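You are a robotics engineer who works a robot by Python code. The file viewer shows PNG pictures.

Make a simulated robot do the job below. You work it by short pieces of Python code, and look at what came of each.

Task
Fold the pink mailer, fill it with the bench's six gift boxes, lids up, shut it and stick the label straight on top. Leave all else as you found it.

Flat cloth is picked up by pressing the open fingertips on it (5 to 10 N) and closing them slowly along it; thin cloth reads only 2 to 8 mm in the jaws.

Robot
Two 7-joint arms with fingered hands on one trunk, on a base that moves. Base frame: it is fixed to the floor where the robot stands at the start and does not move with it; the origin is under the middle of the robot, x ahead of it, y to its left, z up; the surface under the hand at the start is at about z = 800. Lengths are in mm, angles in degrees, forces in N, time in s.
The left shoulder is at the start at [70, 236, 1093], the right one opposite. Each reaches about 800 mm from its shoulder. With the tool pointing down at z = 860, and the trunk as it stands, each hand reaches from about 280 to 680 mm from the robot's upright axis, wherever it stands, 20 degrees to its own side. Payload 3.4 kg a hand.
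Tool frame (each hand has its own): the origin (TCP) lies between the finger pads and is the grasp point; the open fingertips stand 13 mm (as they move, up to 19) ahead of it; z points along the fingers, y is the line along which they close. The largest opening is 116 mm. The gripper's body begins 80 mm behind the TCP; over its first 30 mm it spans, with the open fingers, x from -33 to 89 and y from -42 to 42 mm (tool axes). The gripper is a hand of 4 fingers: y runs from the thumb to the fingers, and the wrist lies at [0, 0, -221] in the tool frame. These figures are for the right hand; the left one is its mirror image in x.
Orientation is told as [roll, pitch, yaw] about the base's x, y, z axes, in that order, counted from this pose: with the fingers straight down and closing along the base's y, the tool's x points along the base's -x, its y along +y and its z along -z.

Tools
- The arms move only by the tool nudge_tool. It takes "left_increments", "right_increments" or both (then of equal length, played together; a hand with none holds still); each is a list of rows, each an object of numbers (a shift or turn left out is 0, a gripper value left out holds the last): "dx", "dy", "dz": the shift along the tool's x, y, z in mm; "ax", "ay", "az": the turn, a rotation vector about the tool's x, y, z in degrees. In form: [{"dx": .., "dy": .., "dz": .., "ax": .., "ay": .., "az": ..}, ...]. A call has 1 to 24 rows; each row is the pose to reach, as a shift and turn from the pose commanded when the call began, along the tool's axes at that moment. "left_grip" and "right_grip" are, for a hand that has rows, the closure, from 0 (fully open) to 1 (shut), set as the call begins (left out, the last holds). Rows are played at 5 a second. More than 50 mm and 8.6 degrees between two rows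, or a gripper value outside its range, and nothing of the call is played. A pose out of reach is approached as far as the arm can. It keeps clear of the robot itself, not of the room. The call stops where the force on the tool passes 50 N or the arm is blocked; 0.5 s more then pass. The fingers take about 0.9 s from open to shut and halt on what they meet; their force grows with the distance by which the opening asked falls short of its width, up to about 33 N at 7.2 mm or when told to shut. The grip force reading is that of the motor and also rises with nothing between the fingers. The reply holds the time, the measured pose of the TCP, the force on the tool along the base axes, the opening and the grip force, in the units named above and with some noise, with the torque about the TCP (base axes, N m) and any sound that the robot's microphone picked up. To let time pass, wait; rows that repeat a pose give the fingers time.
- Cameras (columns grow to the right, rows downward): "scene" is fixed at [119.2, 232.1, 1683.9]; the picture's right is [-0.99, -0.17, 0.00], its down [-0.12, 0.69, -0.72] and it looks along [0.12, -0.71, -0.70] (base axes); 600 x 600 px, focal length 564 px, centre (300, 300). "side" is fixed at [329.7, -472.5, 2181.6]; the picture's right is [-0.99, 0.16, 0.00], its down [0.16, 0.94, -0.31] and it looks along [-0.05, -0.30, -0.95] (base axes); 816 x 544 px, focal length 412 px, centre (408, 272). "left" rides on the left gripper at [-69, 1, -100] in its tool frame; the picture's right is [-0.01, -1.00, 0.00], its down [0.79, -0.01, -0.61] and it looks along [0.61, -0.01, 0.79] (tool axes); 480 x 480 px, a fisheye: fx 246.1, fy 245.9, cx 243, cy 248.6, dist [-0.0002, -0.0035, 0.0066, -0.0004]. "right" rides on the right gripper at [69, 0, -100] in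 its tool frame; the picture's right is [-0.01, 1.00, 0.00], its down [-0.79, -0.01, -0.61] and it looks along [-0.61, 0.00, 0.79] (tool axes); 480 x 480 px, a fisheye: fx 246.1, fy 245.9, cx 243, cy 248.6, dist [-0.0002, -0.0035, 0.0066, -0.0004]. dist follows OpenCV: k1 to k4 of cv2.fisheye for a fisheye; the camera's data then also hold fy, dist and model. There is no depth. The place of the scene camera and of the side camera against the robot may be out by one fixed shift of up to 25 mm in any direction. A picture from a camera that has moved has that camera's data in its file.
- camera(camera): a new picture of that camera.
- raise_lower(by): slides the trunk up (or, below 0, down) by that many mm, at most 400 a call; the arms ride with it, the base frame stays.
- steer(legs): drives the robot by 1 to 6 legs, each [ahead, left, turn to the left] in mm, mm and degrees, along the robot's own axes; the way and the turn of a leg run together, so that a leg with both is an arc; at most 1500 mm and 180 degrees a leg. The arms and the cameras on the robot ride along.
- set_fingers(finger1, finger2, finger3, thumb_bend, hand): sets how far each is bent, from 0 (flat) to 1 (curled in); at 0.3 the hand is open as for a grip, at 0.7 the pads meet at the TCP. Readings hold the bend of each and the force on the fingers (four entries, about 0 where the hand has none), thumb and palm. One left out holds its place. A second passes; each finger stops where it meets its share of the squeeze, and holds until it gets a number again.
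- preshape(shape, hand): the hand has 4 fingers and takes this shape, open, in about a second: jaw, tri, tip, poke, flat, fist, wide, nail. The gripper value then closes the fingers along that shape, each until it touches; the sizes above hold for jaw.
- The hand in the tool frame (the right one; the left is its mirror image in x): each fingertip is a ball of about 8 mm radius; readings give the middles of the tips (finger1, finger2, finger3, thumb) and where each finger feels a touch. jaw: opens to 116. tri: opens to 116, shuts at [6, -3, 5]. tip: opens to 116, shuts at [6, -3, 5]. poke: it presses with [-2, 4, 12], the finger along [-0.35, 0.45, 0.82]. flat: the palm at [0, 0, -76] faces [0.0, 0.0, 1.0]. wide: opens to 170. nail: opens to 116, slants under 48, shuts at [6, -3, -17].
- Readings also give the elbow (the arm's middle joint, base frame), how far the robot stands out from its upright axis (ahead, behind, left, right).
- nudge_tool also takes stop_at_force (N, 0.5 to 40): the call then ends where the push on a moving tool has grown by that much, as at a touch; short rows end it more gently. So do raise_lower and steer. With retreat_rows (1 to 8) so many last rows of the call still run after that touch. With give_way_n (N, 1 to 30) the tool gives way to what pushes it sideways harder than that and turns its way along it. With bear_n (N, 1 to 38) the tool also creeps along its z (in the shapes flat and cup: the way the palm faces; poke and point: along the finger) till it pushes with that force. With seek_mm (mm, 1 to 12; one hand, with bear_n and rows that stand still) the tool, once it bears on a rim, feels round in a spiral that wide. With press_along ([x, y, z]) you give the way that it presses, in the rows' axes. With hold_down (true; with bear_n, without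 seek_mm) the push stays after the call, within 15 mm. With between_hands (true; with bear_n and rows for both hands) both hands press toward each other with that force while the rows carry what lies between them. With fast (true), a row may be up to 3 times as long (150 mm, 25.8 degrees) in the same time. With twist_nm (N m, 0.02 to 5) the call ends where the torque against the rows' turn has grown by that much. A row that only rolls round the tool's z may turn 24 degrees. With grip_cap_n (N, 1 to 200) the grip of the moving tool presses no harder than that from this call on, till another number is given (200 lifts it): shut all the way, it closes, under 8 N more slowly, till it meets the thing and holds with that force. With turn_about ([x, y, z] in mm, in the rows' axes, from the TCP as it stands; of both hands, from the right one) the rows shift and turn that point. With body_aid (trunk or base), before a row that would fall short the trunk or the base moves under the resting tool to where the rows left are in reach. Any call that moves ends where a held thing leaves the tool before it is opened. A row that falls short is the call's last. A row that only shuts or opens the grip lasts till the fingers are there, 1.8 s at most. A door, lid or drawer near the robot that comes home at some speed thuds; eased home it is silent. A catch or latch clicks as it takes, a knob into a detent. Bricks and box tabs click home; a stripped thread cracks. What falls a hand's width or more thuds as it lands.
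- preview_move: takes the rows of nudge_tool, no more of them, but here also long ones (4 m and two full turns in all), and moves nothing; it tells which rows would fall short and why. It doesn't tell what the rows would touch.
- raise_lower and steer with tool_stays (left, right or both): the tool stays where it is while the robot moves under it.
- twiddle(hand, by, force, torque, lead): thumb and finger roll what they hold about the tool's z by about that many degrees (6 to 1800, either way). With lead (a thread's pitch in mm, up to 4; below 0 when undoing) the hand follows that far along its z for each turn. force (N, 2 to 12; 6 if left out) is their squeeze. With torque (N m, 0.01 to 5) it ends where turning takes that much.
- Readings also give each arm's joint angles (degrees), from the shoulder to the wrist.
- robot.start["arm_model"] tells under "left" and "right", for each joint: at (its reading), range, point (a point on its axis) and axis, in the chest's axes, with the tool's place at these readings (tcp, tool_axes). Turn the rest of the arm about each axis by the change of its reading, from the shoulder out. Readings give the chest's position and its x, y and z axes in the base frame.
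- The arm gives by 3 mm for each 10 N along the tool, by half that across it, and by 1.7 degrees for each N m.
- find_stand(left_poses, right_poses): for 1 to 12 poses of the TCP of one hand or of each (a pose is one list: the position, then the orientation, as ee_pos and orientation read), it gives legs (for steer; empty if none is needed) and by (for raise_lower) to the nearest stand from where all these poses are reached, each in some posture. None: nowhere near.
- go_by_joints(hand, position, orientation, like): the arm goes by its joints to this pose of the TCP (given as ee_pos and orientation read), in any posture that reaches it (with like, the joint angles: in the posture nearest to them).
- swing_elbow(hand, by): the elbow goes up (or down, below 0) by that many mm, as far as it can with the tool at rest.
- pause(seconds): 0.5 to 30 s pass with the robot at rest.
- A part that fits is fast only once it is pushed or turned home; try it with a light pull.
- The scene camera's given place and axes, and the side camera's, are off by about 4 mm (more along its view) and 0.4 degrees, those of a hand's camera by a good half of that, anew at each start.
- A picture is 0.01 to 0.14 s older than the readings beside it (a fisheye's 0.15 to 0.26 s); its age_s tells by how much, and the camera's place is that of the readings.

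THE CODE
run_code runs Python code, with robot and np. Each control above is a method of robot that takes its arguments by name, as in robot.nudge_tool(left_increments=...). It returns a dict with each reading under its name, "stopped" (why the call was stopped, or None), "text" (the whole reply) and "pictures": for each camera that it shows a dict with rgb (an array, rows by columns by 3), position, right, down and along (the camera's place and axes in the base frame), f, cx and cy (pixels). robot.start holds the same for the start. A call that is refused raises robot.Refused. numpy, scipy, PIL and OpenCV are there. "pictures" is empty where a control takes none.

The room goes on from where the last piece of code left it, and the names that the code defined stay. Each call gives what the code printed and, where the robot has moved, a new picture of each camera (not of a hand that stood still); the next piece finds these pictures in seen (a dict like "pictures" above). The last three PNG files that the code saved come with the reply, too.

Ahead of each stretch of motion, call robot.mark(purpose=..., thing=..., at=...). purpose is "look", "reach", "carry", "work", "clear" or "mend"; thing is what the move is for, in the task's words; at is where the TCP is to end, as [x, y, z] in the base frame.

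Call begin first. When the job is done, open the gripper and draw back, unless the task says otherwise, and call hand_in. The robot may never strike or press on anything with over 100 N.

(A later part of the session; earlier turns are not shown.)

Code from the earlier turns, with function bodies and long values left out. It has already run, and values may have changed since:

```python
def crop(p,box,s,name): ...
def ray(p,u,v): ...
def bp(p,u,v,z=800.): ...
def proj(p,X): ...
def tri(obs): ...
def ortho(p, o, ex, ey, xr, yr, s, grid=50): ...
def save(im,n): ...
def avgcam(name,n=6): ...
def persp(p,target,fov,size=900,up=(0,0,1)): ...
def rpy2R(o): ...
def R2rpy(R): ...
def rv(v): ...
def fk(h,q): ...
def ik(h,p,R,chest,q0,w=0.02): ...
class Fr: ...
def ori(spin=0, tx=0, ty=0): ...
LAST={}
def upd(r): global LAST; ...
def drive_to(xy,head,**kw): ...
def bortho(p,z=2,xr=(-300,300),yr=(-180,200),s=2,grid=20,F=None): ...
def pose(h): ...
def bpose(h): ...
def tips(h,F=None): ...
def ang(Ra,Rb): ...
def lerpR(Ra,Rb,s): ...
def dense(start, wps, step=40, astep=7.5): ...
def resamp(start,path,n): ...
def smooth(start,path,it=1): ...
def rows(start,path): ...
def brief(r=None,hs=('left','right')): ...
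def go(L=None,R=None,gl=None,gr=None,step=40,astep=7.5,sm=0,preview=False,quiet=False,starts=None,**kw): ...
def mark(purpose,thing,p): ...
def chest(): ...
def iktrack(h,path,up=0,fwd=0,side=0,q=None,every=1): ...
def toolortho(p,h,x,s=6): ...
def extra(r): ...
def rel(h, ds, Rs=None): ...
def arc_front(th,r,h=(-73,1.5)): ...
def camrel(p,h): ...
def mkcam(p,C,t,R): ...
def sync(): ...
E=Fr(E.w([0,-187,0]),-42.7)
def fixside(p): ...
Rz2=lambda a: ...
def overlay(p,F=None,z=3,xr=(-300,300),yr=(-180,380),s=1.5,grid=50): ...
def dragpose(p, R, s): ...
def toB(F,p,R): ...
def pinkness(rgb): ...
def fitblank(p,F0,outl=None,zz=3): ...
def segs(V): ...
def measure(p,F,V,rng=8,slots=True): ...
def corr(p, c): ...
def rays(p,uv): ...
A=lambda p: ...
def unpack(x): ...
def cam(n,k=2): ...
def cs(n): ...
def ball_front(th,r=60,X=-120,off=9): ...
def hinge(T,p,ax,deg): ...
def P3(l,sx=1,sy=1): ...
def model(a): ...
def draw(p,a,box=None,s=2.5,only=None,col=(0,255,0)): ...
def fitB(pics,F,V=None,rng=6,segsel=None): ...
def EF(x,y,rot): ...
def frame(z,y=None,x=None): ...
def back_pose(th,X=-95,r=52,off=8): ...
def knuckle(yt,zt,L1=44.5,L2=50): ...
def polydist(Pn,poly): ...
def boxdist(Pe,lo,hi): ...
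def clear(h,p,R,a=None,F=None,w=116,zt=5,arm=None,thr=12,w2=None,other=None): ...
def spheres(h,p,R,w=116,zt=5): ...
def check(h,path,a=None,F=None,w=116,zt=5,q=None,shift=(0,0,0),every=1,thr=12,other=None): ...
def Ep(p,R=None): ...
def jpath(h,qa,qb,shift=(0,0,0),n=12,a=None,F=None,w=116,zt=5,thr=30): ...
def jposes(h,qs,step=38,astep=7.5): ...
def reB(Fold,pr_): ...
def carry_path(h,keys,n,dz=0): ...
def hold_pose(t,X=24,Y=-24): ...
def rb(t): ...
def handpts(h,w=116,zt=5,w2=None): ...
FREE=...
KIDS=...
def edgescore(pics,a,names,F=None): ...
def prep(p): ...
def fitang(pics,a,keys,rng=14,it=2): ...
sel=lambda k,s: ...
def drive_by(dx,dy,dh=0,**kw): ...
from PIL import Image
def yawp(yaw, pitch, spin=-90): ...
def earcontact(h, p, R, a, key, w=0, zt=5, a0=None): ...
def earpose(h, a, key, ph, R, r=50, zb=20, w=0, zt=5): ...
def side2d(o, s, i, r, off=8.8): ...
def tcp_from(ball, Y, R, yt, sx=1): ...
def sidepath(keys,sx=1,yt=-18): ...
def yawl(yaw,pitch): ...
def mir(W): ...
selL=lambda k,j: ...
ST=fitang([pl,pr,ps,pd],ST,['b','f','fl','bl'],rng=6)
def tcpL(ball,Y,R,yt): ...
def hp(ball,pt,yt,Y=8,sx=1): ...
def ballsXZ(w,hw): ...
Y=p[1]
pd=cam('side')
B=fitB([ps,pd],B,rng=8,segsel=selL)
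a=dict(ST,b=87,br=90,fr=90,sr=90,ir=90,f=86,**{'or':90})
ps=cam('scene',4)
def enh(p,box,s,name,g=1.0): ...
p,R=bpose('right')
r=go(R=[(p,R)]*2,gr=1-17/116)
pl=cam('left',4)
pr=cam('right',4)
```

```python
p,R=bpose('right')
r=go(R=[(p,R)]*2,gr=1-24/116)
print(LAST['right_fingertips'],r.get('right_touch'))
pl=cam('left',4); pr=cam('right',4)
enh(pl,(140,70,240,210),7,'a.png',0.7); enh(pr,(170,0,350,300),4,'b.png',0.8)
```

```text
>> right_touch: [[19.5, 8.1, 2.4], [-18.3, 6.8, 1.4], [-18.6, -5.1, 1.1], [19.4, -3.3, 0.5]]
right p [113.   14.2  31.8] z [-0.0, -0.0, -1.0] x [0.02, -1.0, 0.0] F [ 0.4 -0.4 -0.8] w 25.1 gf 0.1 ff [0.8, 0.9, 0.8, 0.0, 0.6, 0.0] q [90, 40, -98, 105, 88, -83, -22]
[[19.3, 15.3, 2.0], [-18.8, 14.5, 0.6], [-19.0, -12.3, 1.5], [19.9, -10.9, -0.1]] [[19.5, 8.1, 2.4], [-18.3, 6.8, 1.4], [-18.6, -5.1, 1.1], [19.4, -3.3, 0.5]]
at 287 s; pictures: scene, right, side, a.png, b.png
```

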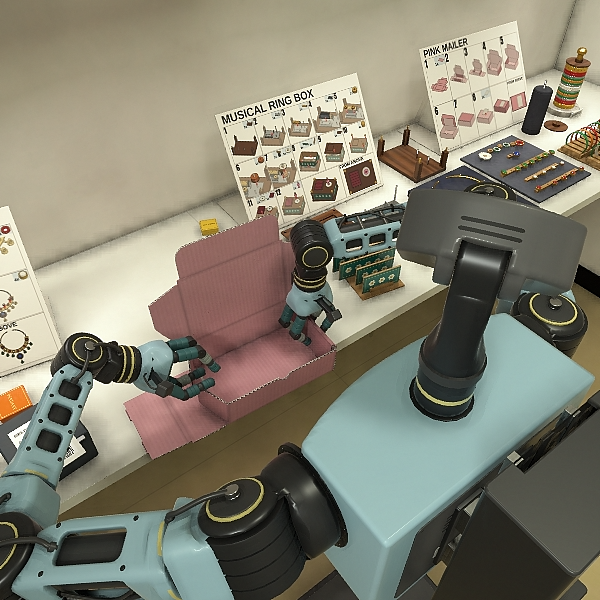

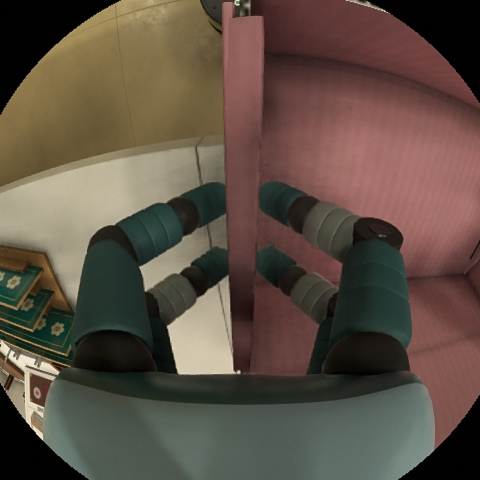

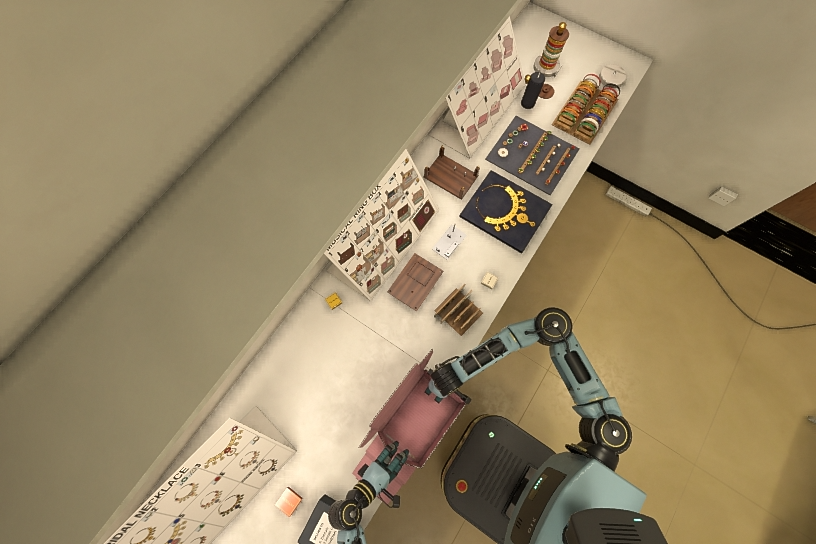

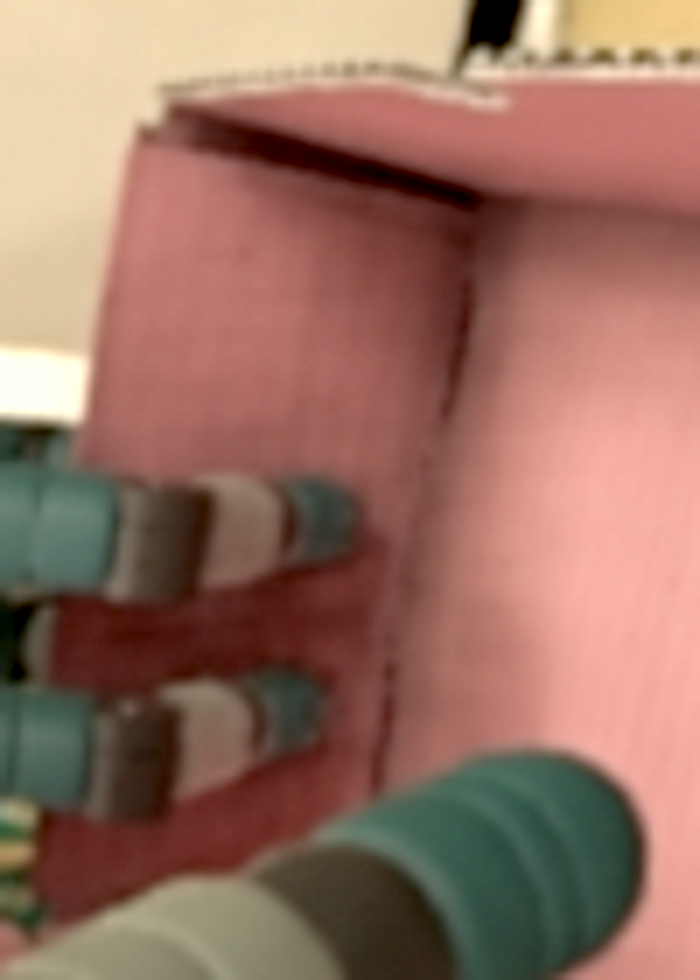

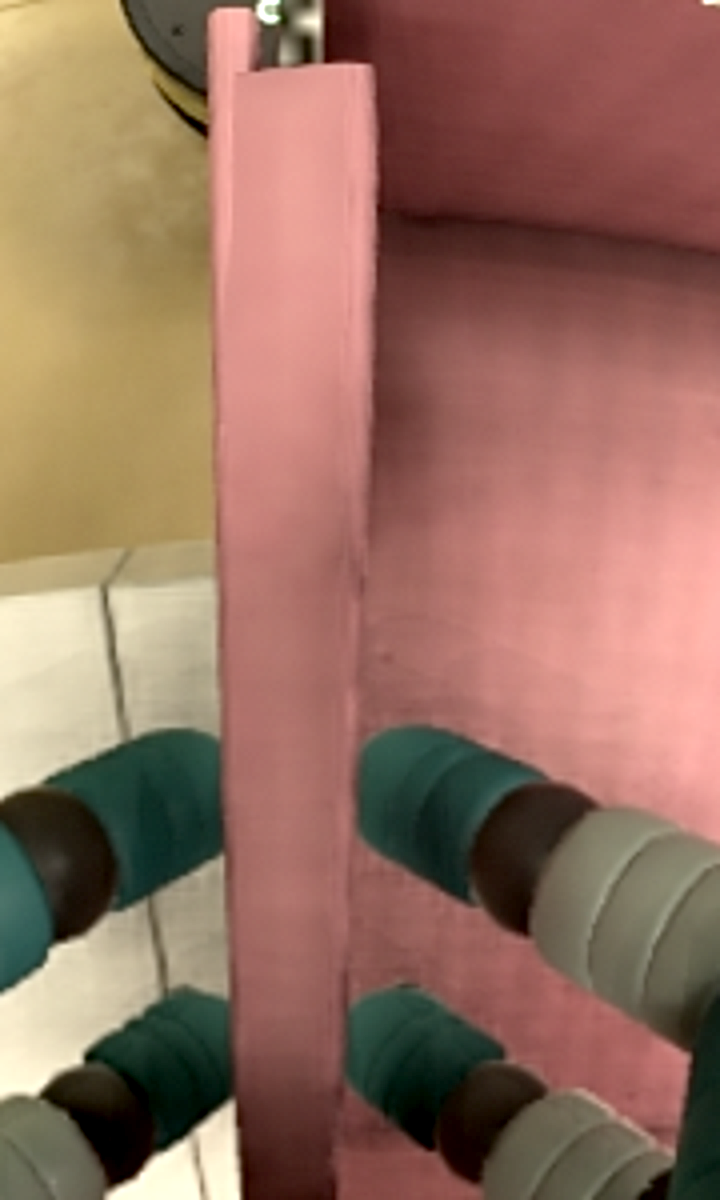

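```python
ST.update(a); ST.update({'or':90,'sr':80,'ir':100,'br':90,'fr':90,'b':86,'f':85,'bl':67,'fl':66})
B=fitB([cam('scene'),cam('side')],B,rng=4,segsel=selL)
pR,RR=bpose('right'); pL,RL=bpose('left'); print(pR,pL)
o0=E.l(B.o); r0=B.head-E.head
def Fmid(t): return EF(o0[0]+(30-o0[0])*t,o0[1]+(52-o0[1])*t,r0+(12-r0)*t)
Bn=Fmid(1); ease=lambda t:t*t*(3-2*t)
ts=[0,0,0,0]+[ease(x) for x in np.linspace(0,1,8)[1:]]+[1]*3
PR=[toB(Fmid(t),pR,RR) for t in ts]
Rhl=yawl(0,58); pre=np.array([-235.7,-116,10.])
WL=[(pL+[-8,-4,30],RL),toB(Fmid(.1),np.array([-165,-15,118]),yawl(0,52)),toB(Fmid(.7),np.array([-218,-75,88]),yawl(0,54)),toB(Bn,np.array([-232,-116,50]),Rhl),toB(Bn,pre,Rhl)]
PLn=resamp((pL,RL),smooth((pL,RL),dense((pL,RL),WL,25),1),len(PR))
qL=np.array(LAST['left_joint angles'])
for i,(t,(p,R)) in enumerate(zip(ts,PLn)):
    qL,e,pts=ik('left',B.w(p),B.R@R,chest(),qL)
    print(i,p.round(),qL.round(),round(e,1),clear('left',p,R,ST,Fmid(t),20,5,pts,14))
q=check('right',PR[3::3],None,w=10)
# tilt about the rear pair
pv=pR+RR@[-19,0,2]
TL=[toB(Bn,pv+rv([t,0,0])@(pR-pv),rv([t,0,0])@RR) for t in (10,20,30,36,40)]
q=check('right',TL,dict(ST,fr=90),Bn,w=10,q=q,thr=3)
```

```text
fit 50 0.23 E [-3.9 28.1  0. ] -4.82
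[112.   15.4  31.8] [-115.8   -3.4   82.5]
0 [-120.   -5.   96.] [ 61.  57. -67.  98. -51.  67. 123.] 0.0 {'fing-fl': 10, 'tip-fl': 10, 'fing-bl': 9, 'tip-bl': 12}
1 [-126.   -8.  108.] [ 62.  58. -66.  99. -50.  69. 124.] 0.0 {}
2 [-139.  -11.  114.] [ 62.  62. -65. 103. -52.  67. 121.] 0.0 {}
3 [-153.  -19.  115.] [ 62.  67. -64. 108. -54.  65. 117.] 0.0 {}
4 [-162.  -32.  112.] [ 60.  72. -64. 113. -54.  61. 116.] 0.0 {}
5 [-167.  -49.  106.] [ 58.  78. -65. 118. -53.  57. 116.] 0.0 {}
6 [-170.  -68.   99.] [ 55.  83. -66. 123. -52.  52. 114.] 0.0 {}
7 [-173.  -87.   92.] [ 53.  89. -67. 128. -50.  47. 113.] 0.0 {}
8 [-172. -105.   83.] [ 52.  93. -70. 133. -49.  42. 110.] 0.0 {}
9 [-168. -122.   72.] [ 50.  96. -73. 136. -47.  36. 106.] 0.0 {}
10 [-162. -137.   60.] [ 48.  98. -77. 139. -45.  31. 101.] 0.0 {}
11 [-159. -148.   46.] [ 47.  99. -81. 140. -43.  27.  95.] 0.0 {}
12 [-159. -152.   29.] [ 45.  98. -83. 139. -43.  25.  91.] 0.0 {}
13 [-160. -153.   10.] [ 44.  96. -86. 136. -41.  24.  87.] 0.0 {}
0 [112.  15.  32.] [90, 40, -98, 105, 88, -83, -23]  {}
1 [122.  39.  32.] [90, 40, -97, 100, 89, -83, -34]  {}
2 [134.  71.  32.] [90, 38, -97, 92, 90, -83, -50]  {}
3 [135.  74.  32.] [90, 38, -97, 91, 90, -83, -51]  {}
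0 [135.  74.  28.] [90, 44, -98, 102, 81, -75, -45]  {'tip-or': 0}
1 [134.  74.  25.] [88, 49, -99, 111, 69, -68, -38]  {'tip-base': 3, 'tip-or': 0}
2 [134.  75.  22.] [85, 54, -100, 118, 54, -63, -30]  {'tip-bench': -1, 'tip-base': -3, 'tip-or': 0, 'tip-ir': 2}
3 [134.  76.  20.] [83, 56, -100, 122, 44, -60, -25]  {'tip-bench': -5, 'fing-base': 2, 'tip-base': -6, 'body-fr': 0, 'body-or': -2, 'tip-or': 0, 'body-sr': -3, 'body-ir': -3, 'tip-ir': 2}
4 [134.  77.  19.] [81, 58, -101, 124, 37, -58, -21]  {'fing-bench': 1, 'tip-bench': -6, 'fing-base': -1, 'tip-base': -8, 'body-fr': -6, 'body-or': -7, 'tip-or': 0, 'body-sr': -9, 'body-ir': -8, 'tip-ir': 2}
at 287 s; pictures: none, as the robot has not moved
```

```python
mark('carry','pink mailer: slide it so the right end is on the bench',PR[-1][0])
r=go(L=PLn,R=PR,gl=0.828,gr=1,grip_cap_n=25,step=49,astep=8.5)
print(LAST['right_fingertips'],LAST['left_fingertips'])
pl=cam('left'); pr=cam('right'); ps=cam('scene'); pd=cam('side')
B=fitB([ps,pd],Bn,rng=6,segsel=selL)
a=fitang([pl,pr,ps,pd],ST,['b','f','bl','fl'],rng=10); brief()
save(np.hstack([draw(pr,a,s=1.7),draw(ps,a,(130,220,370,460),s=3.4)]),'a.png')
```

```text
>> right_touch: [[19.4, 5.0, 0.6], [-18.7, 4.8, 1.3], [-18.7, -4.3, 1.4], [19.3, -5.2, 1.4]]
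left p [-160.3 -151.    10.3] z [0.81, 0.25, -0.53] x [-0.29, 0.96, 0.0] F [-0.5 -0.7 -0.7] w 21.5 gf 0.0 ff [0.0, 0.0, 0.0, 0.0, 0.0, 0.0] q [40, 96, -82, 136, -39, 24, 85]
right p [134.7  72.6  30.6] z [-0.0, -0.0, -1.0] x [0.31, -0.95, 0.0] F [-0.5 -0.9  0.3] w 19.1 gf 25.1 ff [16.3, 16.8, 17.6, 0.0, 15.5, 0.0] q [89, 38, -96, 91, 90, -83, -51]
[[18.8, 10.2, 1.2], [-19.1, 10.6, 1.7], [-19.1, -9.1, 0.6], [19.1, -9.6, 0.2]] [[-18.9, 18.0, 3.6], [18.4, 17.5, 4.7], [19.8, -18.4, 4.2], [-18.9, -18.5, 4.0]]
fit 14 0.55 E [25.2 67.   0. ] 14.82
{'b': 88.5, 'f': 72.5, 'bl': 71.0, 'fl': 63.0}
left p [-239.8 -118.6   10.3] z [0.85, -0.04, -0.53] x [0.05, 1.0, 0.0] F [-0.7 -0.5 -0.7] w 21.5 gf 0.0 ff [0.0, 0.0, 0.0, 0.0, 0.0, 0.0] q [40, 96, -82, 136, -39, 24, 85]
right p [113.2  -7.   30.6] z [-0.0, -0.0, -1.0] x [-0.03, -1.0, 0.0] F [-0.7 -0.7  0.3] w 19.1 gf 25.1 ff [16.3, 16.8, 17.6, 0.0, 15.5, 0.0] q [89, 38, -96, 91, 90, -83, -51]
at 291 s; pictures: scene, right, left, side, a.png
```

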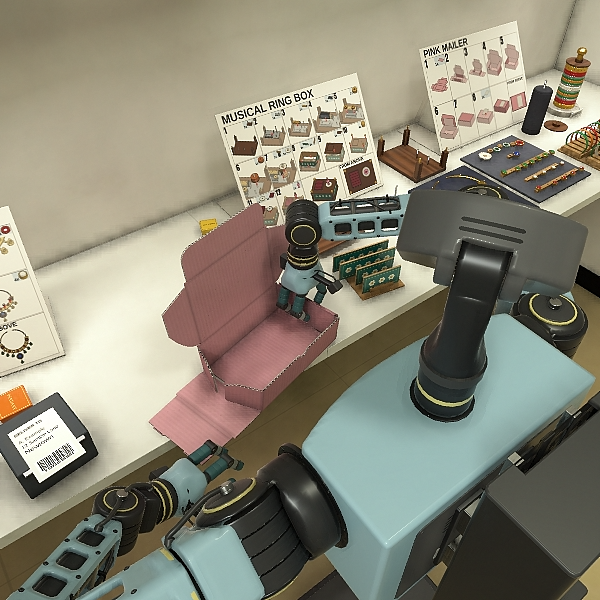

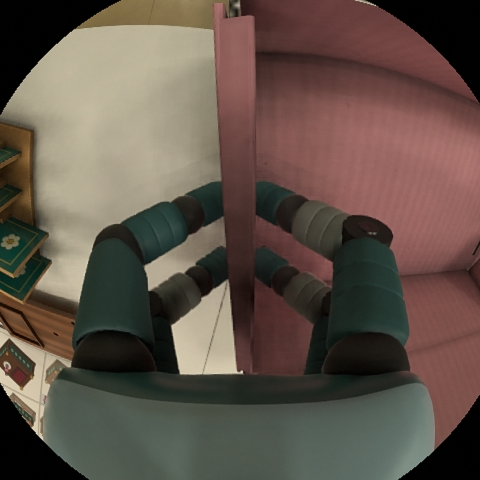

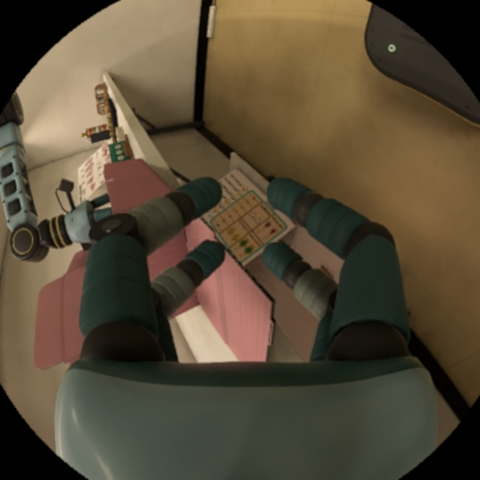

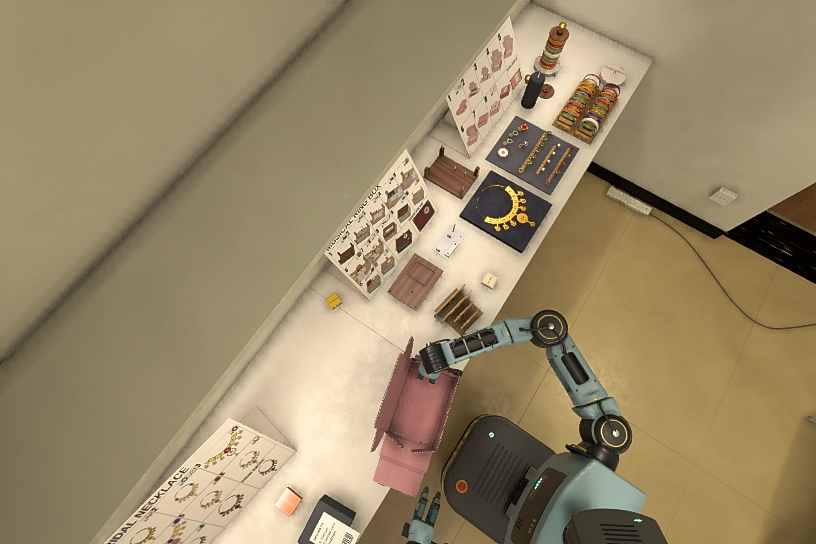

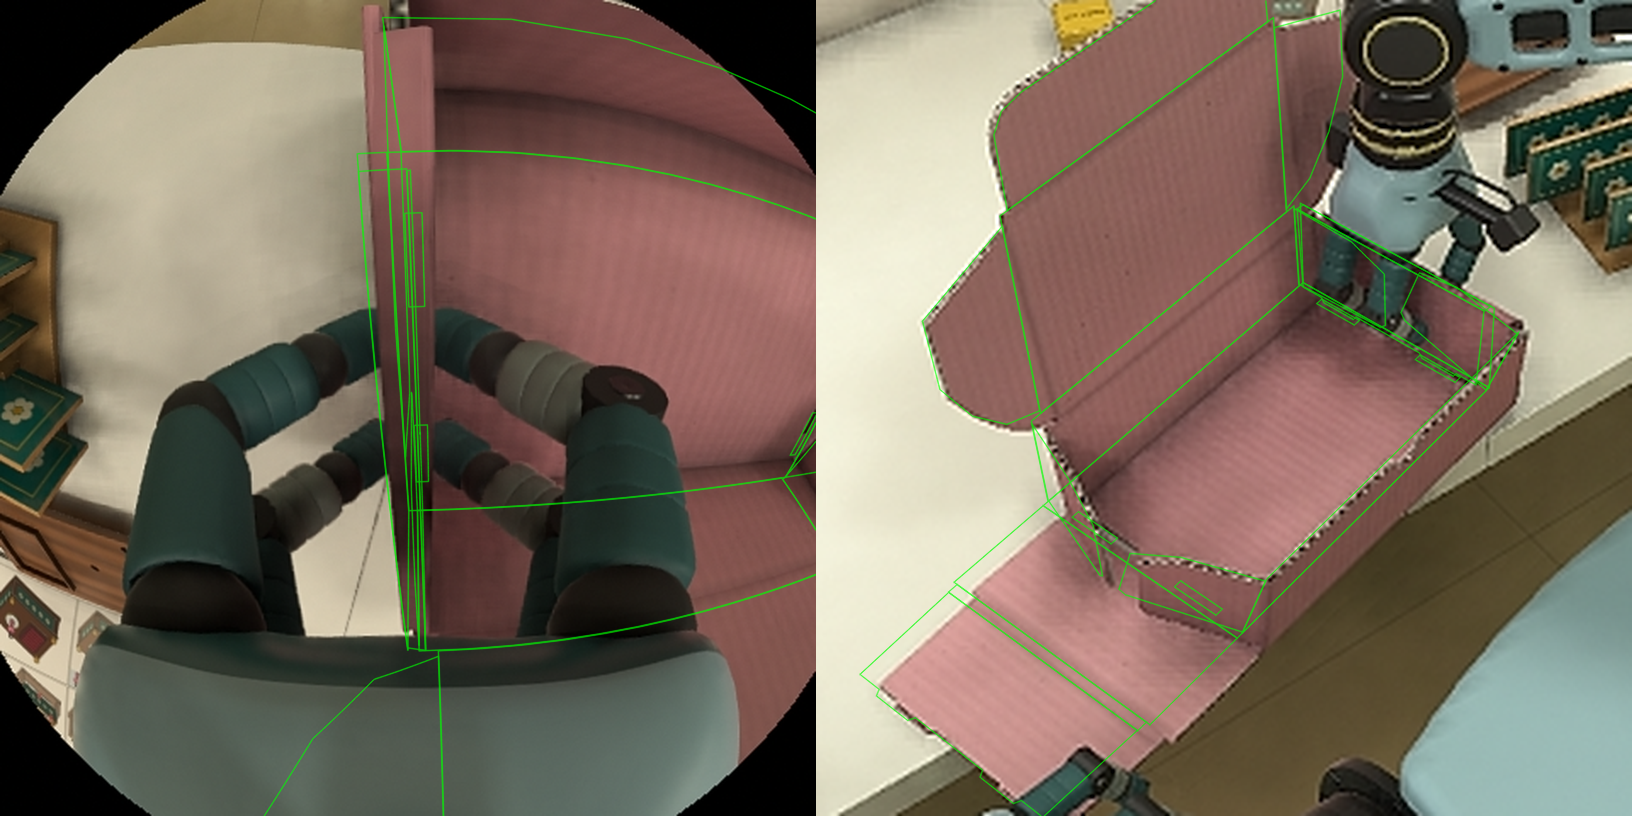

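```python
print(FREE)
def fitpose(pics,F,a,names,keys=(),rng=(6,6,2.5),it=3):
    pp=[prep(p) for p in pics]; a=dict(a)
    for j in range(it):
        k=1/(1+j)
        for ax in range(3):
            vs=np.linspace(-1,1,13)*rng[ax]*k
            mk=lambda v:Fr(F.w([v*(ax==0),v*(ax==1),0]),F.head+v*(ax==2))
            s=[edgescore(pp,a,names,mk(v)) for v in vs]; F=mk(vs[int(np.argmax(s))])
        for key in keys:
            vs=a.get(key,0)+np.linspace(-1,1,13)*6*k
            s=[edgescore(pp,dict(a,**{key:v}),[n for n in KIDS.get(key,[key]) if n in FREE],F) for v in vs]; a[key]=round(float(vs[int(np.argmax(s))]),1)
    print('E',E.l(F.o).round(1),round(F.head-E.head,2),{k:a[k] for k in keys}); return F,a
B,a=fitpose([ps,pd,pl],Bn,dict(ST,b=83,f=84),['ol','il','f','fl','bl'],['f','fl','b','bl'])
brief()
save(np.hstack([draw(pr,a,s=1.7),draw(ps,a,(130,220,370,460),s=3.4)]),'a.png')
save(np.hstack([draw(pl,a,s=1.7),draw(pd,a,(330,320,510,500),s=816/180)]),'b.png')
```

```text
{'f': [1], 'b': [], 'fr': [1, 2, 3], 'fl': [1, 2, 3], 'br': [1, 2, 3], 'bl': [1, 2, 3], 'tuck': [0, 1, 2, 3, 4, 5, 6], 'dl': [0, 1, 2, 3, 4], 'dr': [0, 1, 2, 3, 4], 'lid': [], 'il': [0, 1, 5, 9, 10], 'ir': [0, 1, 5, 9, 10], 'ol': [0, 2], 'or': [0, 2]}
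E [30.8 46.4  0. ] 12.62 {'f': 87.7, 'fl': 61.5, 'b': 83.3, 'bl': 63.8}
left p [-236.1 -106.3   10.3] z [0.85, -0.01, -0.53] x [0.01, 1.0, 0.0] F [-0.6 -0.5 -0.7] w 21.5 gf 0.0 ff [0.0, 0.0, 0.0, 0.0, 0.0, 0.0] q [40, 96, -82, 136, -39, 24, 85]
right p [112.4  18.7  30.6] z [-0.0, -0.0, -1.0] x [0.01, -1.0, 0.0] F [-0.7 -0.8  0.3] w 19.1 gf 25.1 ff [16.3, 16.8, 17.6, 0.0, 15.5, 0.0] q [89, 38, -96, 91, 90, -83, -51]
at 291 s; pictures: a.png, b.png
```

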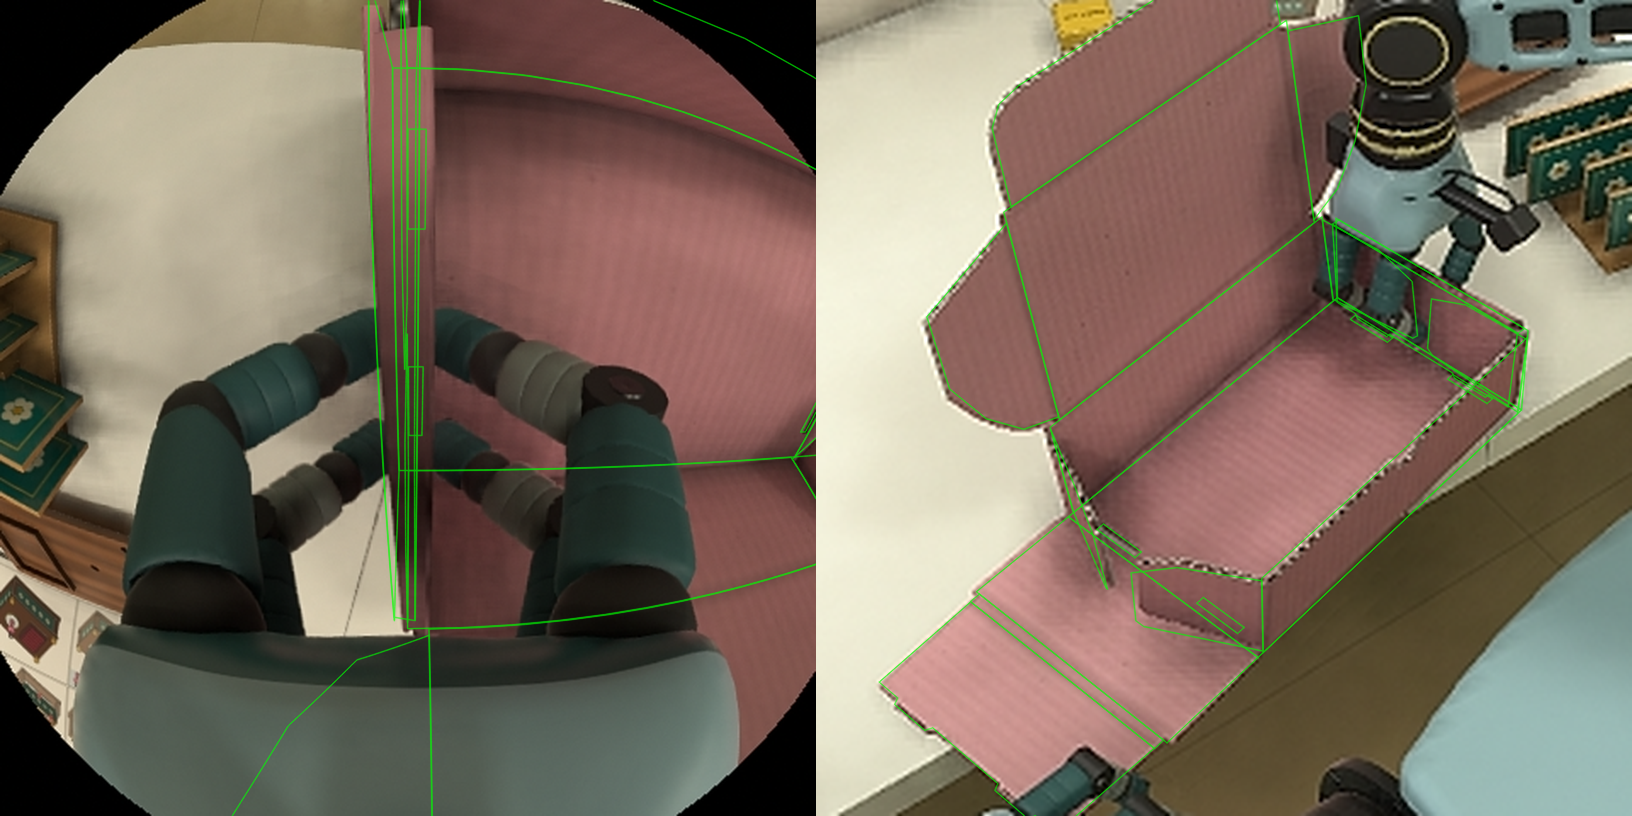

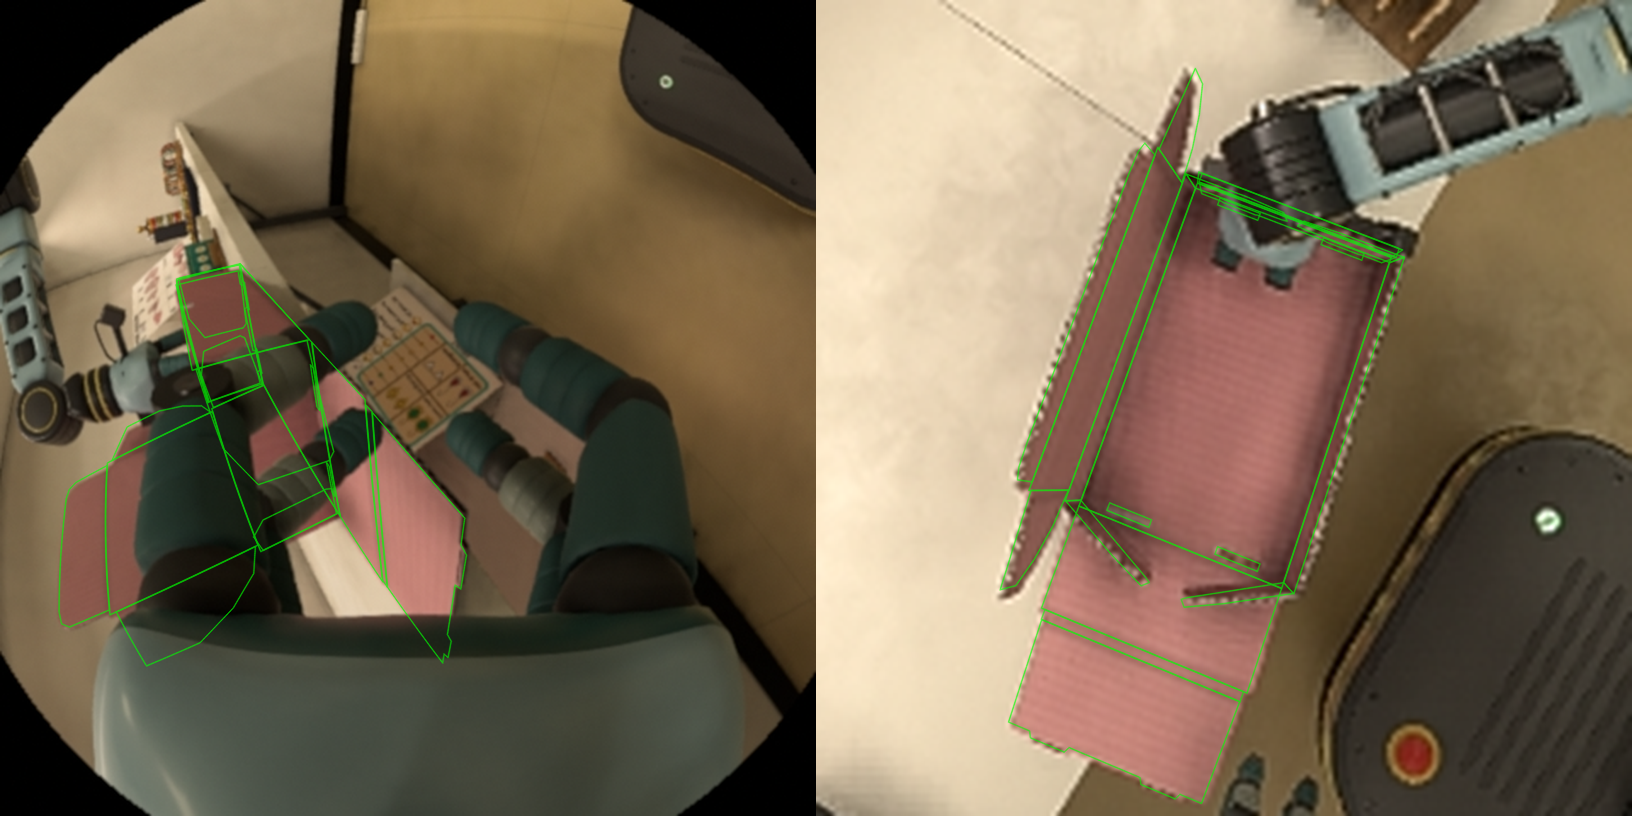

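```python
B=Fr(B.w([0,2.8,0]),B.head+0.9)
B,a=fitpose([ps,pd,pl,pr],B,dict(a,f=83,b=82),['ol','il','f','fl','bl','or','dr','dl','tuck'],['f','fl','b','bl'],rng=(2,2,0.8))
ST.update(a)
mark('work','pink mailer: press the right wall top down',(112,0,22))
r=upd(robot.set_fingers(finger1=0.12,thumb_bend=0.12,finger2=0.8,finger3=0.8,hand='right')); extra(r); brief(hs=['right'])
print(LAST['right_bend'],LAST['right_fingertips'])
```

```text
E [29.6 47.7  0. ] 13.55 {'f': 87.8, 'fl': 62.3, 'b': 83.8, 'bl': 64.5}
  >> right_touch: [-, [-19.2, 3.6, 5.7], [-17.8, -5.2, 4.0], -]
right p [112.2  15.3  33.3] z [-0.0, 0.0, -1.0] x [-0.0, -1.0, 0.0] F [ 0.4 -0.1  3.8] w 115.6 gf 3.5 ff [0.0, 3.4, 3.5, 0.0, 0.0, 0.0] q [90, 38, -96, 91, 90, -83, -51]
[0.38, 0.68, 0.68, 0.25] [[18.7, 53.7, 4.8], [-19.3, 9.8, 5.6], [-18.7, -10.6, 3.1], [19.0, -76.5, -1.2]]
at 292 s; pictures: scene, right, side
```

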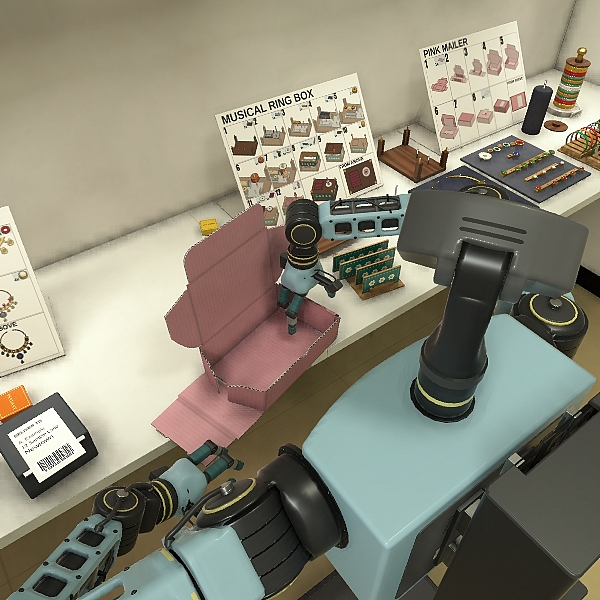

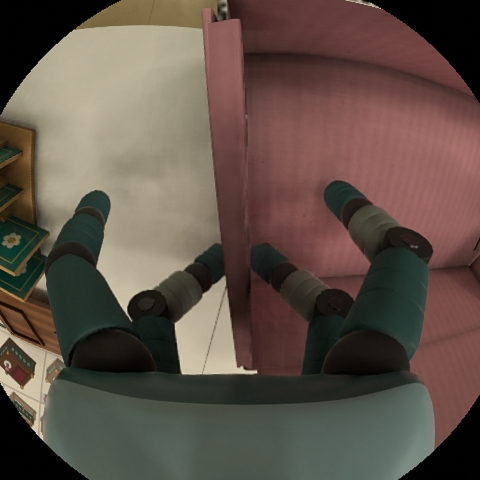

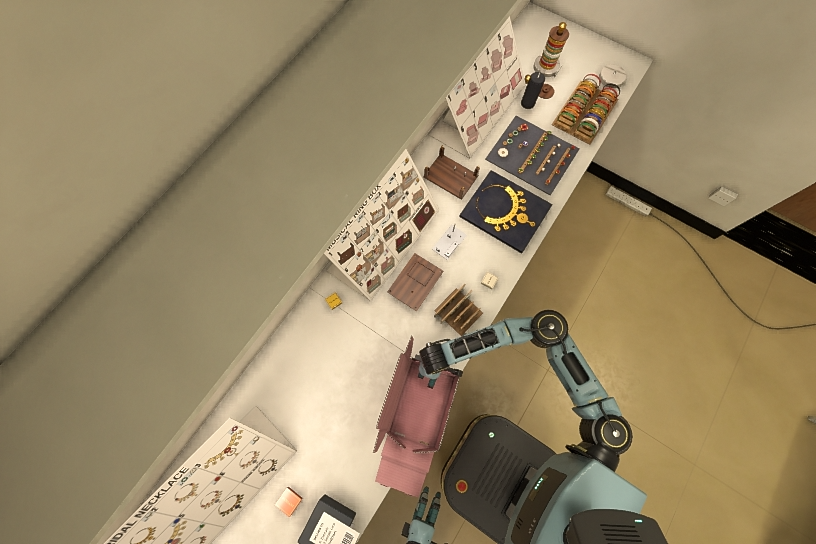

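```python
r=upd(robot.set_fingers(finger1=0.1,finger2=0.9,finger3=0.9,hand='right')); extra(r); brief(hs=['right'])
print(LAST['right_bend'],LAST['right_fingertips'])
```

```text
>> right_touch: [-, [-19.1, 3.3, 5.3], [-18.2, -4.3, 3.9], -]
right p [112.4  15.4  33. ] z [-0.0, -0.0, -1.0] x [-0.0, -1.0, 0.0] F [ 1.8 -1.4  3.4] w 137.1 gf 8.0 ff [0.0, 7.9, 7.7, 0.0, 0.0, 0.0] q [90, 38, -96, 91, 90, -84, -51]
[0.2, 0.69, 0.69, 0.23] [[18.2, 75.2, -1.1], [-19.3, 9.8, 5.6], [-18.4, -8.4, 4.1], [19.0, -77.1, -1.1]]
at 293 s; pictures: scene, right, side
```

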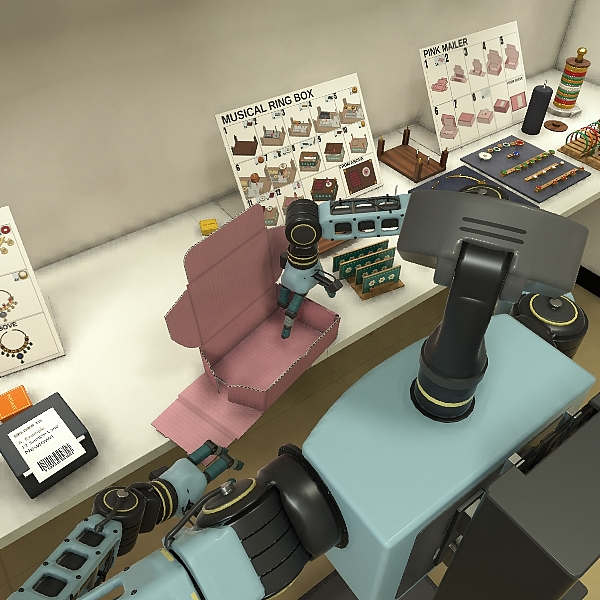

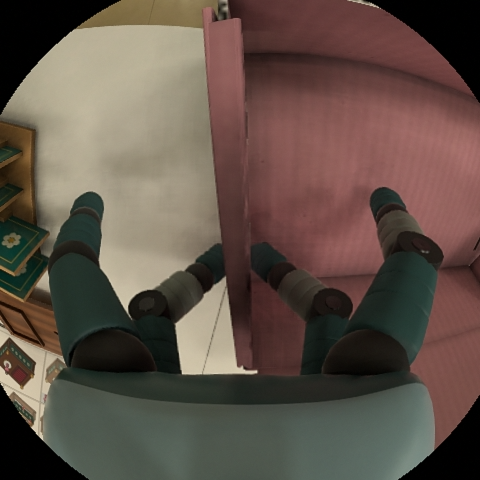

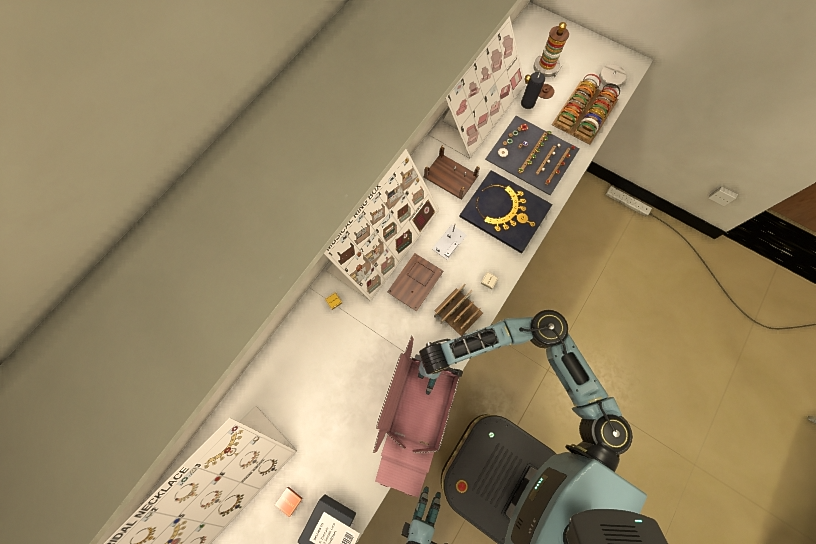

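```python
pR,RR=bpose('right'); pv=pR+RR@[-19,0,4.6]
tilt=lambda t,dz=0:(pv+rv([t,0,0])@(pR-pv)+[0,0,dz],rv([t,0,0])@RR)
mark('work','pink mailer: press the right wall top down',tilt(33)[0])
r=go(R=[tilt(t) for t in (5,11,17,22,25.5,27.5,29,30,31,32,33,34,35,36,37)],stop_at_force=9,astep=8)
print(r['text'])
pr=cam('right'); ps=cam('scene')
crop(ps,(230,230,380,380),6,'a.png')
```

```text
>> right_touch: [-, [-19.3, 5.1, 5.4], [-18.1, -4.2, 4.1], -]
right p [114.   16.6  20.9] z [-0.01, 0.59, -0.8] x [0.0, -0.8, -0.59] F [-0.1  0.8  5.3] w 139.6 gf 9.8 ff [0.0, 7.5, 7.6, 0.0, 0.0, 4.2] q [85, 57, -102, 123, 45, -59, -24]
t: 296.2
left_ee_pos: [307.9, -219.0, 810.5]
left_orientation: [58.0, 0.2, 149.2]
left_force: [0.0, 0.6, -0.1]
left_torque: [-0.01, 0.01, 0.02]
left_gripper_width: 21.5
left_finger_force: 0.1
left_shape: jaw
left_bend: [0.63, 0.63, 0.63, 0.63]
left_finger forces: [0.0, 0.1, 0.0, 0.1, 0.0, 0.0]
left_fingertips: [[-18.9, 18.0, 3.6], [18.4, 17.5, 4.7], [19.8, -18.4, 4.2], [-18.9, -18.5, 4.0]]
left_joint angles: [40.6, 96.1, -81.2, 136.2, -39.6, 24.5, 85.8]
left_elbow: [386.0, 198.6, 1093.1]
right_ee_pos: [242.4, -584.4, 820.9]
right_orientation: [0.3, -36.5, -29.1]
right_force: [0.7, -0.3, 5.3]
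right_torque: [0.19, 0.32, 0.02]
right_gripper_width: 139.6
right_finger_force: 9.8
right_shape: fingers
right_bend: [0.17, 0.68, 0.69, 0.23]
right_finger forces: [0.0, 7.5, 7.6, 0.0, 0.0, 4.2]
right_fingertips: [[18.9, 77.7, -2.2], [-19.3, 9.8, 5.6], [-18.4, -8.4, 4.1], [19.0, -77.1, -1.1]]
right_touch: [-, [-19.3, 5.1, 5.4], [-18.1, -4.2, 4.1], -]
right_joint angles: [84.8, 57.0, -102.0, 122.9, 44.9, -58.6, -24.1]
right_elbow: [-153.7, -612.9, 1067.1]
right joints allow a turn about the tool's z of: [270.0, -170.0]
trunk travel left (down, up): [-599.0, 341.0]
robot x, y, heading: [-18.5, -121.1, -43.7]
stands out: [542.0, 263.0, 577.0, 515.0]
chest position: [-19.2, -122.2, 1089.7]
chest axes: [[0.7237, -0.6901, -0.0015], [0.6901, 0.7237, -0.0007], [0.0015, -0.0005, 1.0]]
at 296 s; pictures: scene, right, side, a.png
```

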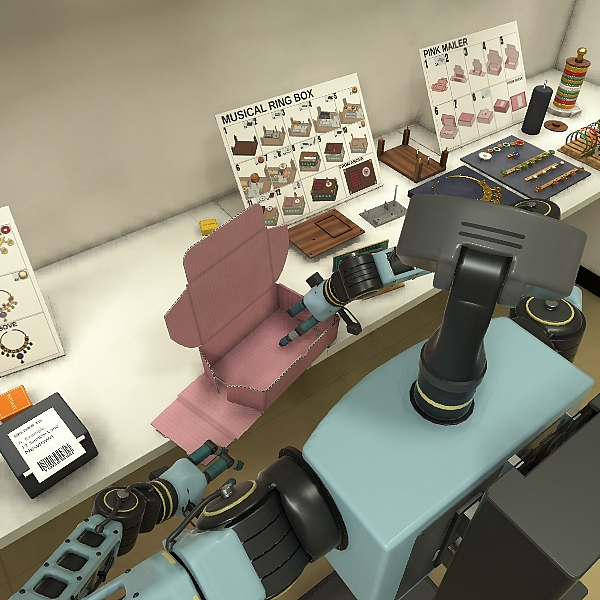

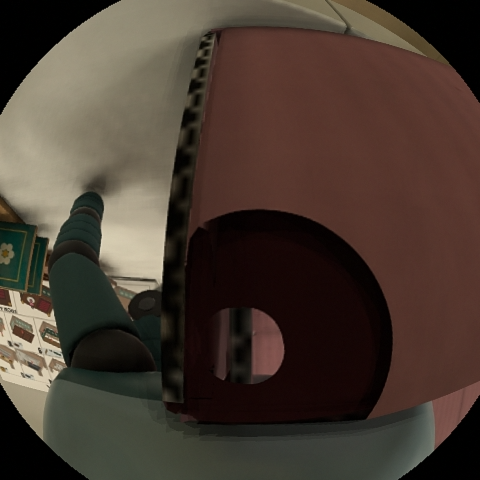

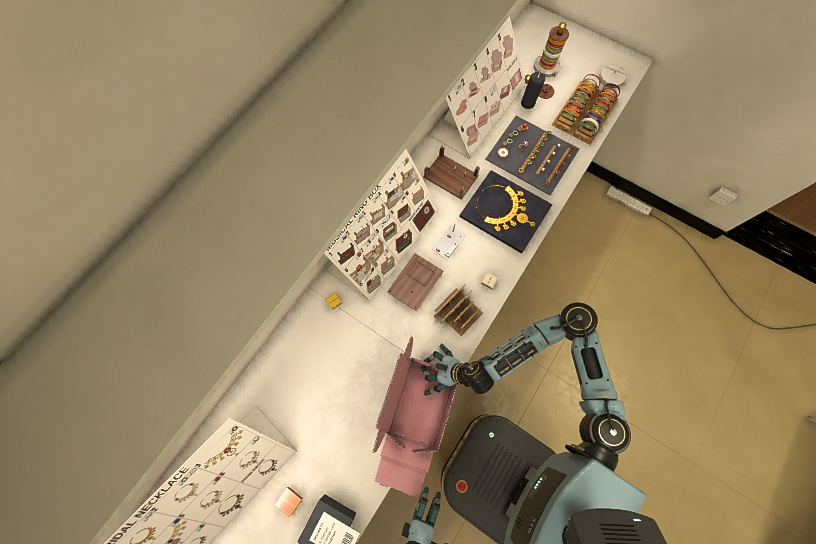

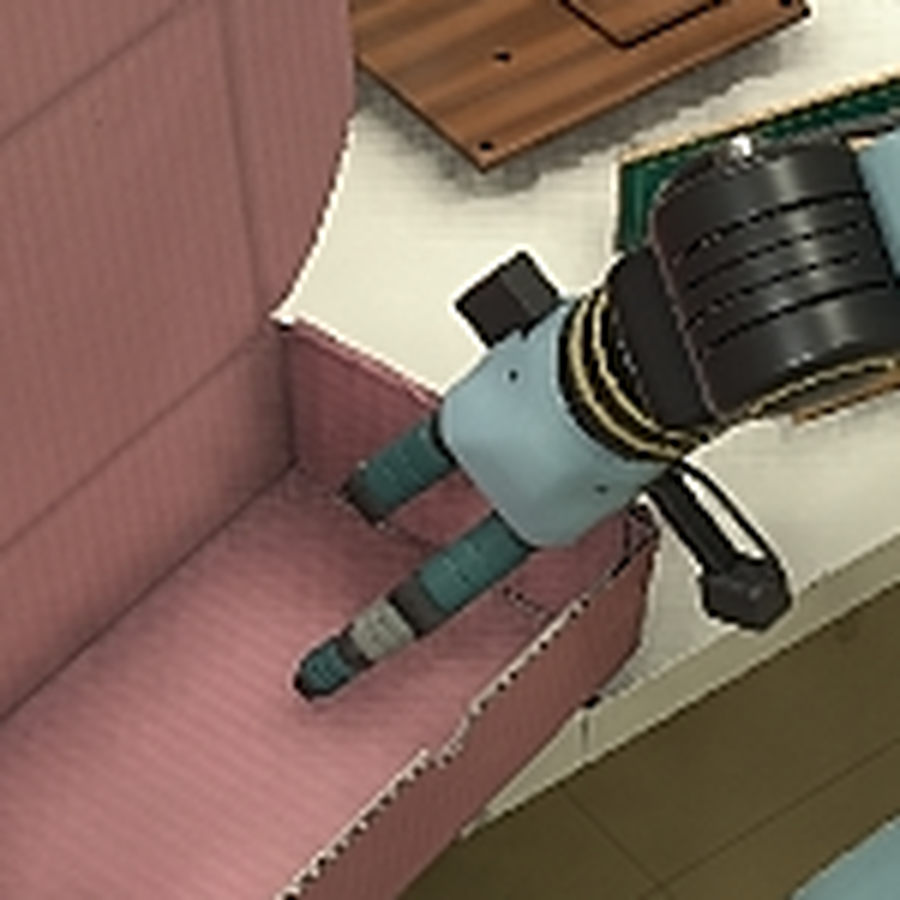

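```python
pR,RR=bpose('right'); pc=pR+RR@[30,0,-77]; print(pc)
t2=lambda t:(pc+rv([t,0,0])@(pR-pc),rv([t,0,0])@RR)
dn=(RR.T@[0,0,-1]).round(3).tolist()
r=go(R=[t2(t) for t in (0.6,1.3,2,2.6,3,3.2,3.2,3.2,3.2)],bear_n=20,press_along=dn)
print(r['text'])
pr=cam('right'); ps=cam('scene')
crop(ps,(230,230,380,380),6,'a.png')
```

```text
[114.5 -53.4  65. ]
  >> right_touch: [[23.1, 78.4, 4.2], [-18.5, 5.1, 4.4], [-17.7, -5.1, 4.2], -]
right p [112.1  16.5  19. ] z [-0.0, 0.61, -0.79] x [-0.0, -0.79, -0.61] F [ 1.5  0.5 19.2] w 140.1 gf 16.7 ff [0.6, 7.1, 8.7, 0.1, 0.0, 18.1] q [84, 57, -102, 123, 43, -58, -23]
t: 298.2
left_ee_pos: [306.6, -218.0, 810.3]
left_orientation: [58.0, 0.2, 149.2]
left_force: [-0.2, -0.1, -0.1]
left_mean force: [-0.01, 0.11, -0.12]
left_torque: [0.0, 0.02, 0.01]
left_gripper_width: 21.5
left_finger_force: 0.1
left_shape: jaw
left_bend: [0.63, 0.63, 0.63, 0.63]
left_finger forces: [0.0, 0.0, 0.0, 0.0, 0.1, 0.1]
left_fingertips: [[-18.9, 18.0, 3.6], [18.4, 17.5, 4.7], [19.8, -18.4, 4.2], [-18.9, -18.5, 4.0]]
left_joint angles: [40.6, 96.0, -81.1, 136.0, -39.7, 24.6, 85.9]
left_elbow: [388.0, 197.4, 1092.6]
right_ee_pos: [243.3, -582.7, 819.0]
right_orientation: [0.2, -37.5, -29.2]
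right_force: [-0.3, -1.5, 19.2]
right_mean force: [0.59, -2.03, 19.82]
right_torque: [0.75, 1.35, -0.03]
right_gripper_width: 140.1
right_finger_force: 16.7
right_shape: fingers
right_bend: [0.17, 0.68, 0.69, 0.23]
right_finger forces: [0.6, 7.1, 8.7, 0.1, 0.0, 18.1]
right_fingertips: [[18.9, 77.7, -2.2], [-19.3, 9.8, 5.6], [-18.4, -8.4, 4.1], [19.0, -77.1, -1.1]]
right_touch: [[23.1, 78.4, 4.2], [-18.5, 5.1, 4.4], [-17.7, -5.1, 4.2], -]
right_joint angles: [84.0, 57.2, -102.0, 123.0, 42.8, -57.9, -23.2]
right_elbow: [-155.6, -615.2, 1065.6]
right joints allow a turn about the tool's z of: [270.0, -180.0]
trunk travel left (down, up): [-599.0, 341.0]
robot x, y, heading: [-18.5, -121.1, -43.7]
stands out: [542.0, 263.0, 577.0, 515.0]
chest position: [-18.4, -119.8, 1089.6]
chest axes: [[0.7236, -0.6902, 0.0], [0.6902, 0.7236, -0.001], [0.0007, 0.0007, 1.0]]
at 298 s; pictures: scene, side, a.png
```

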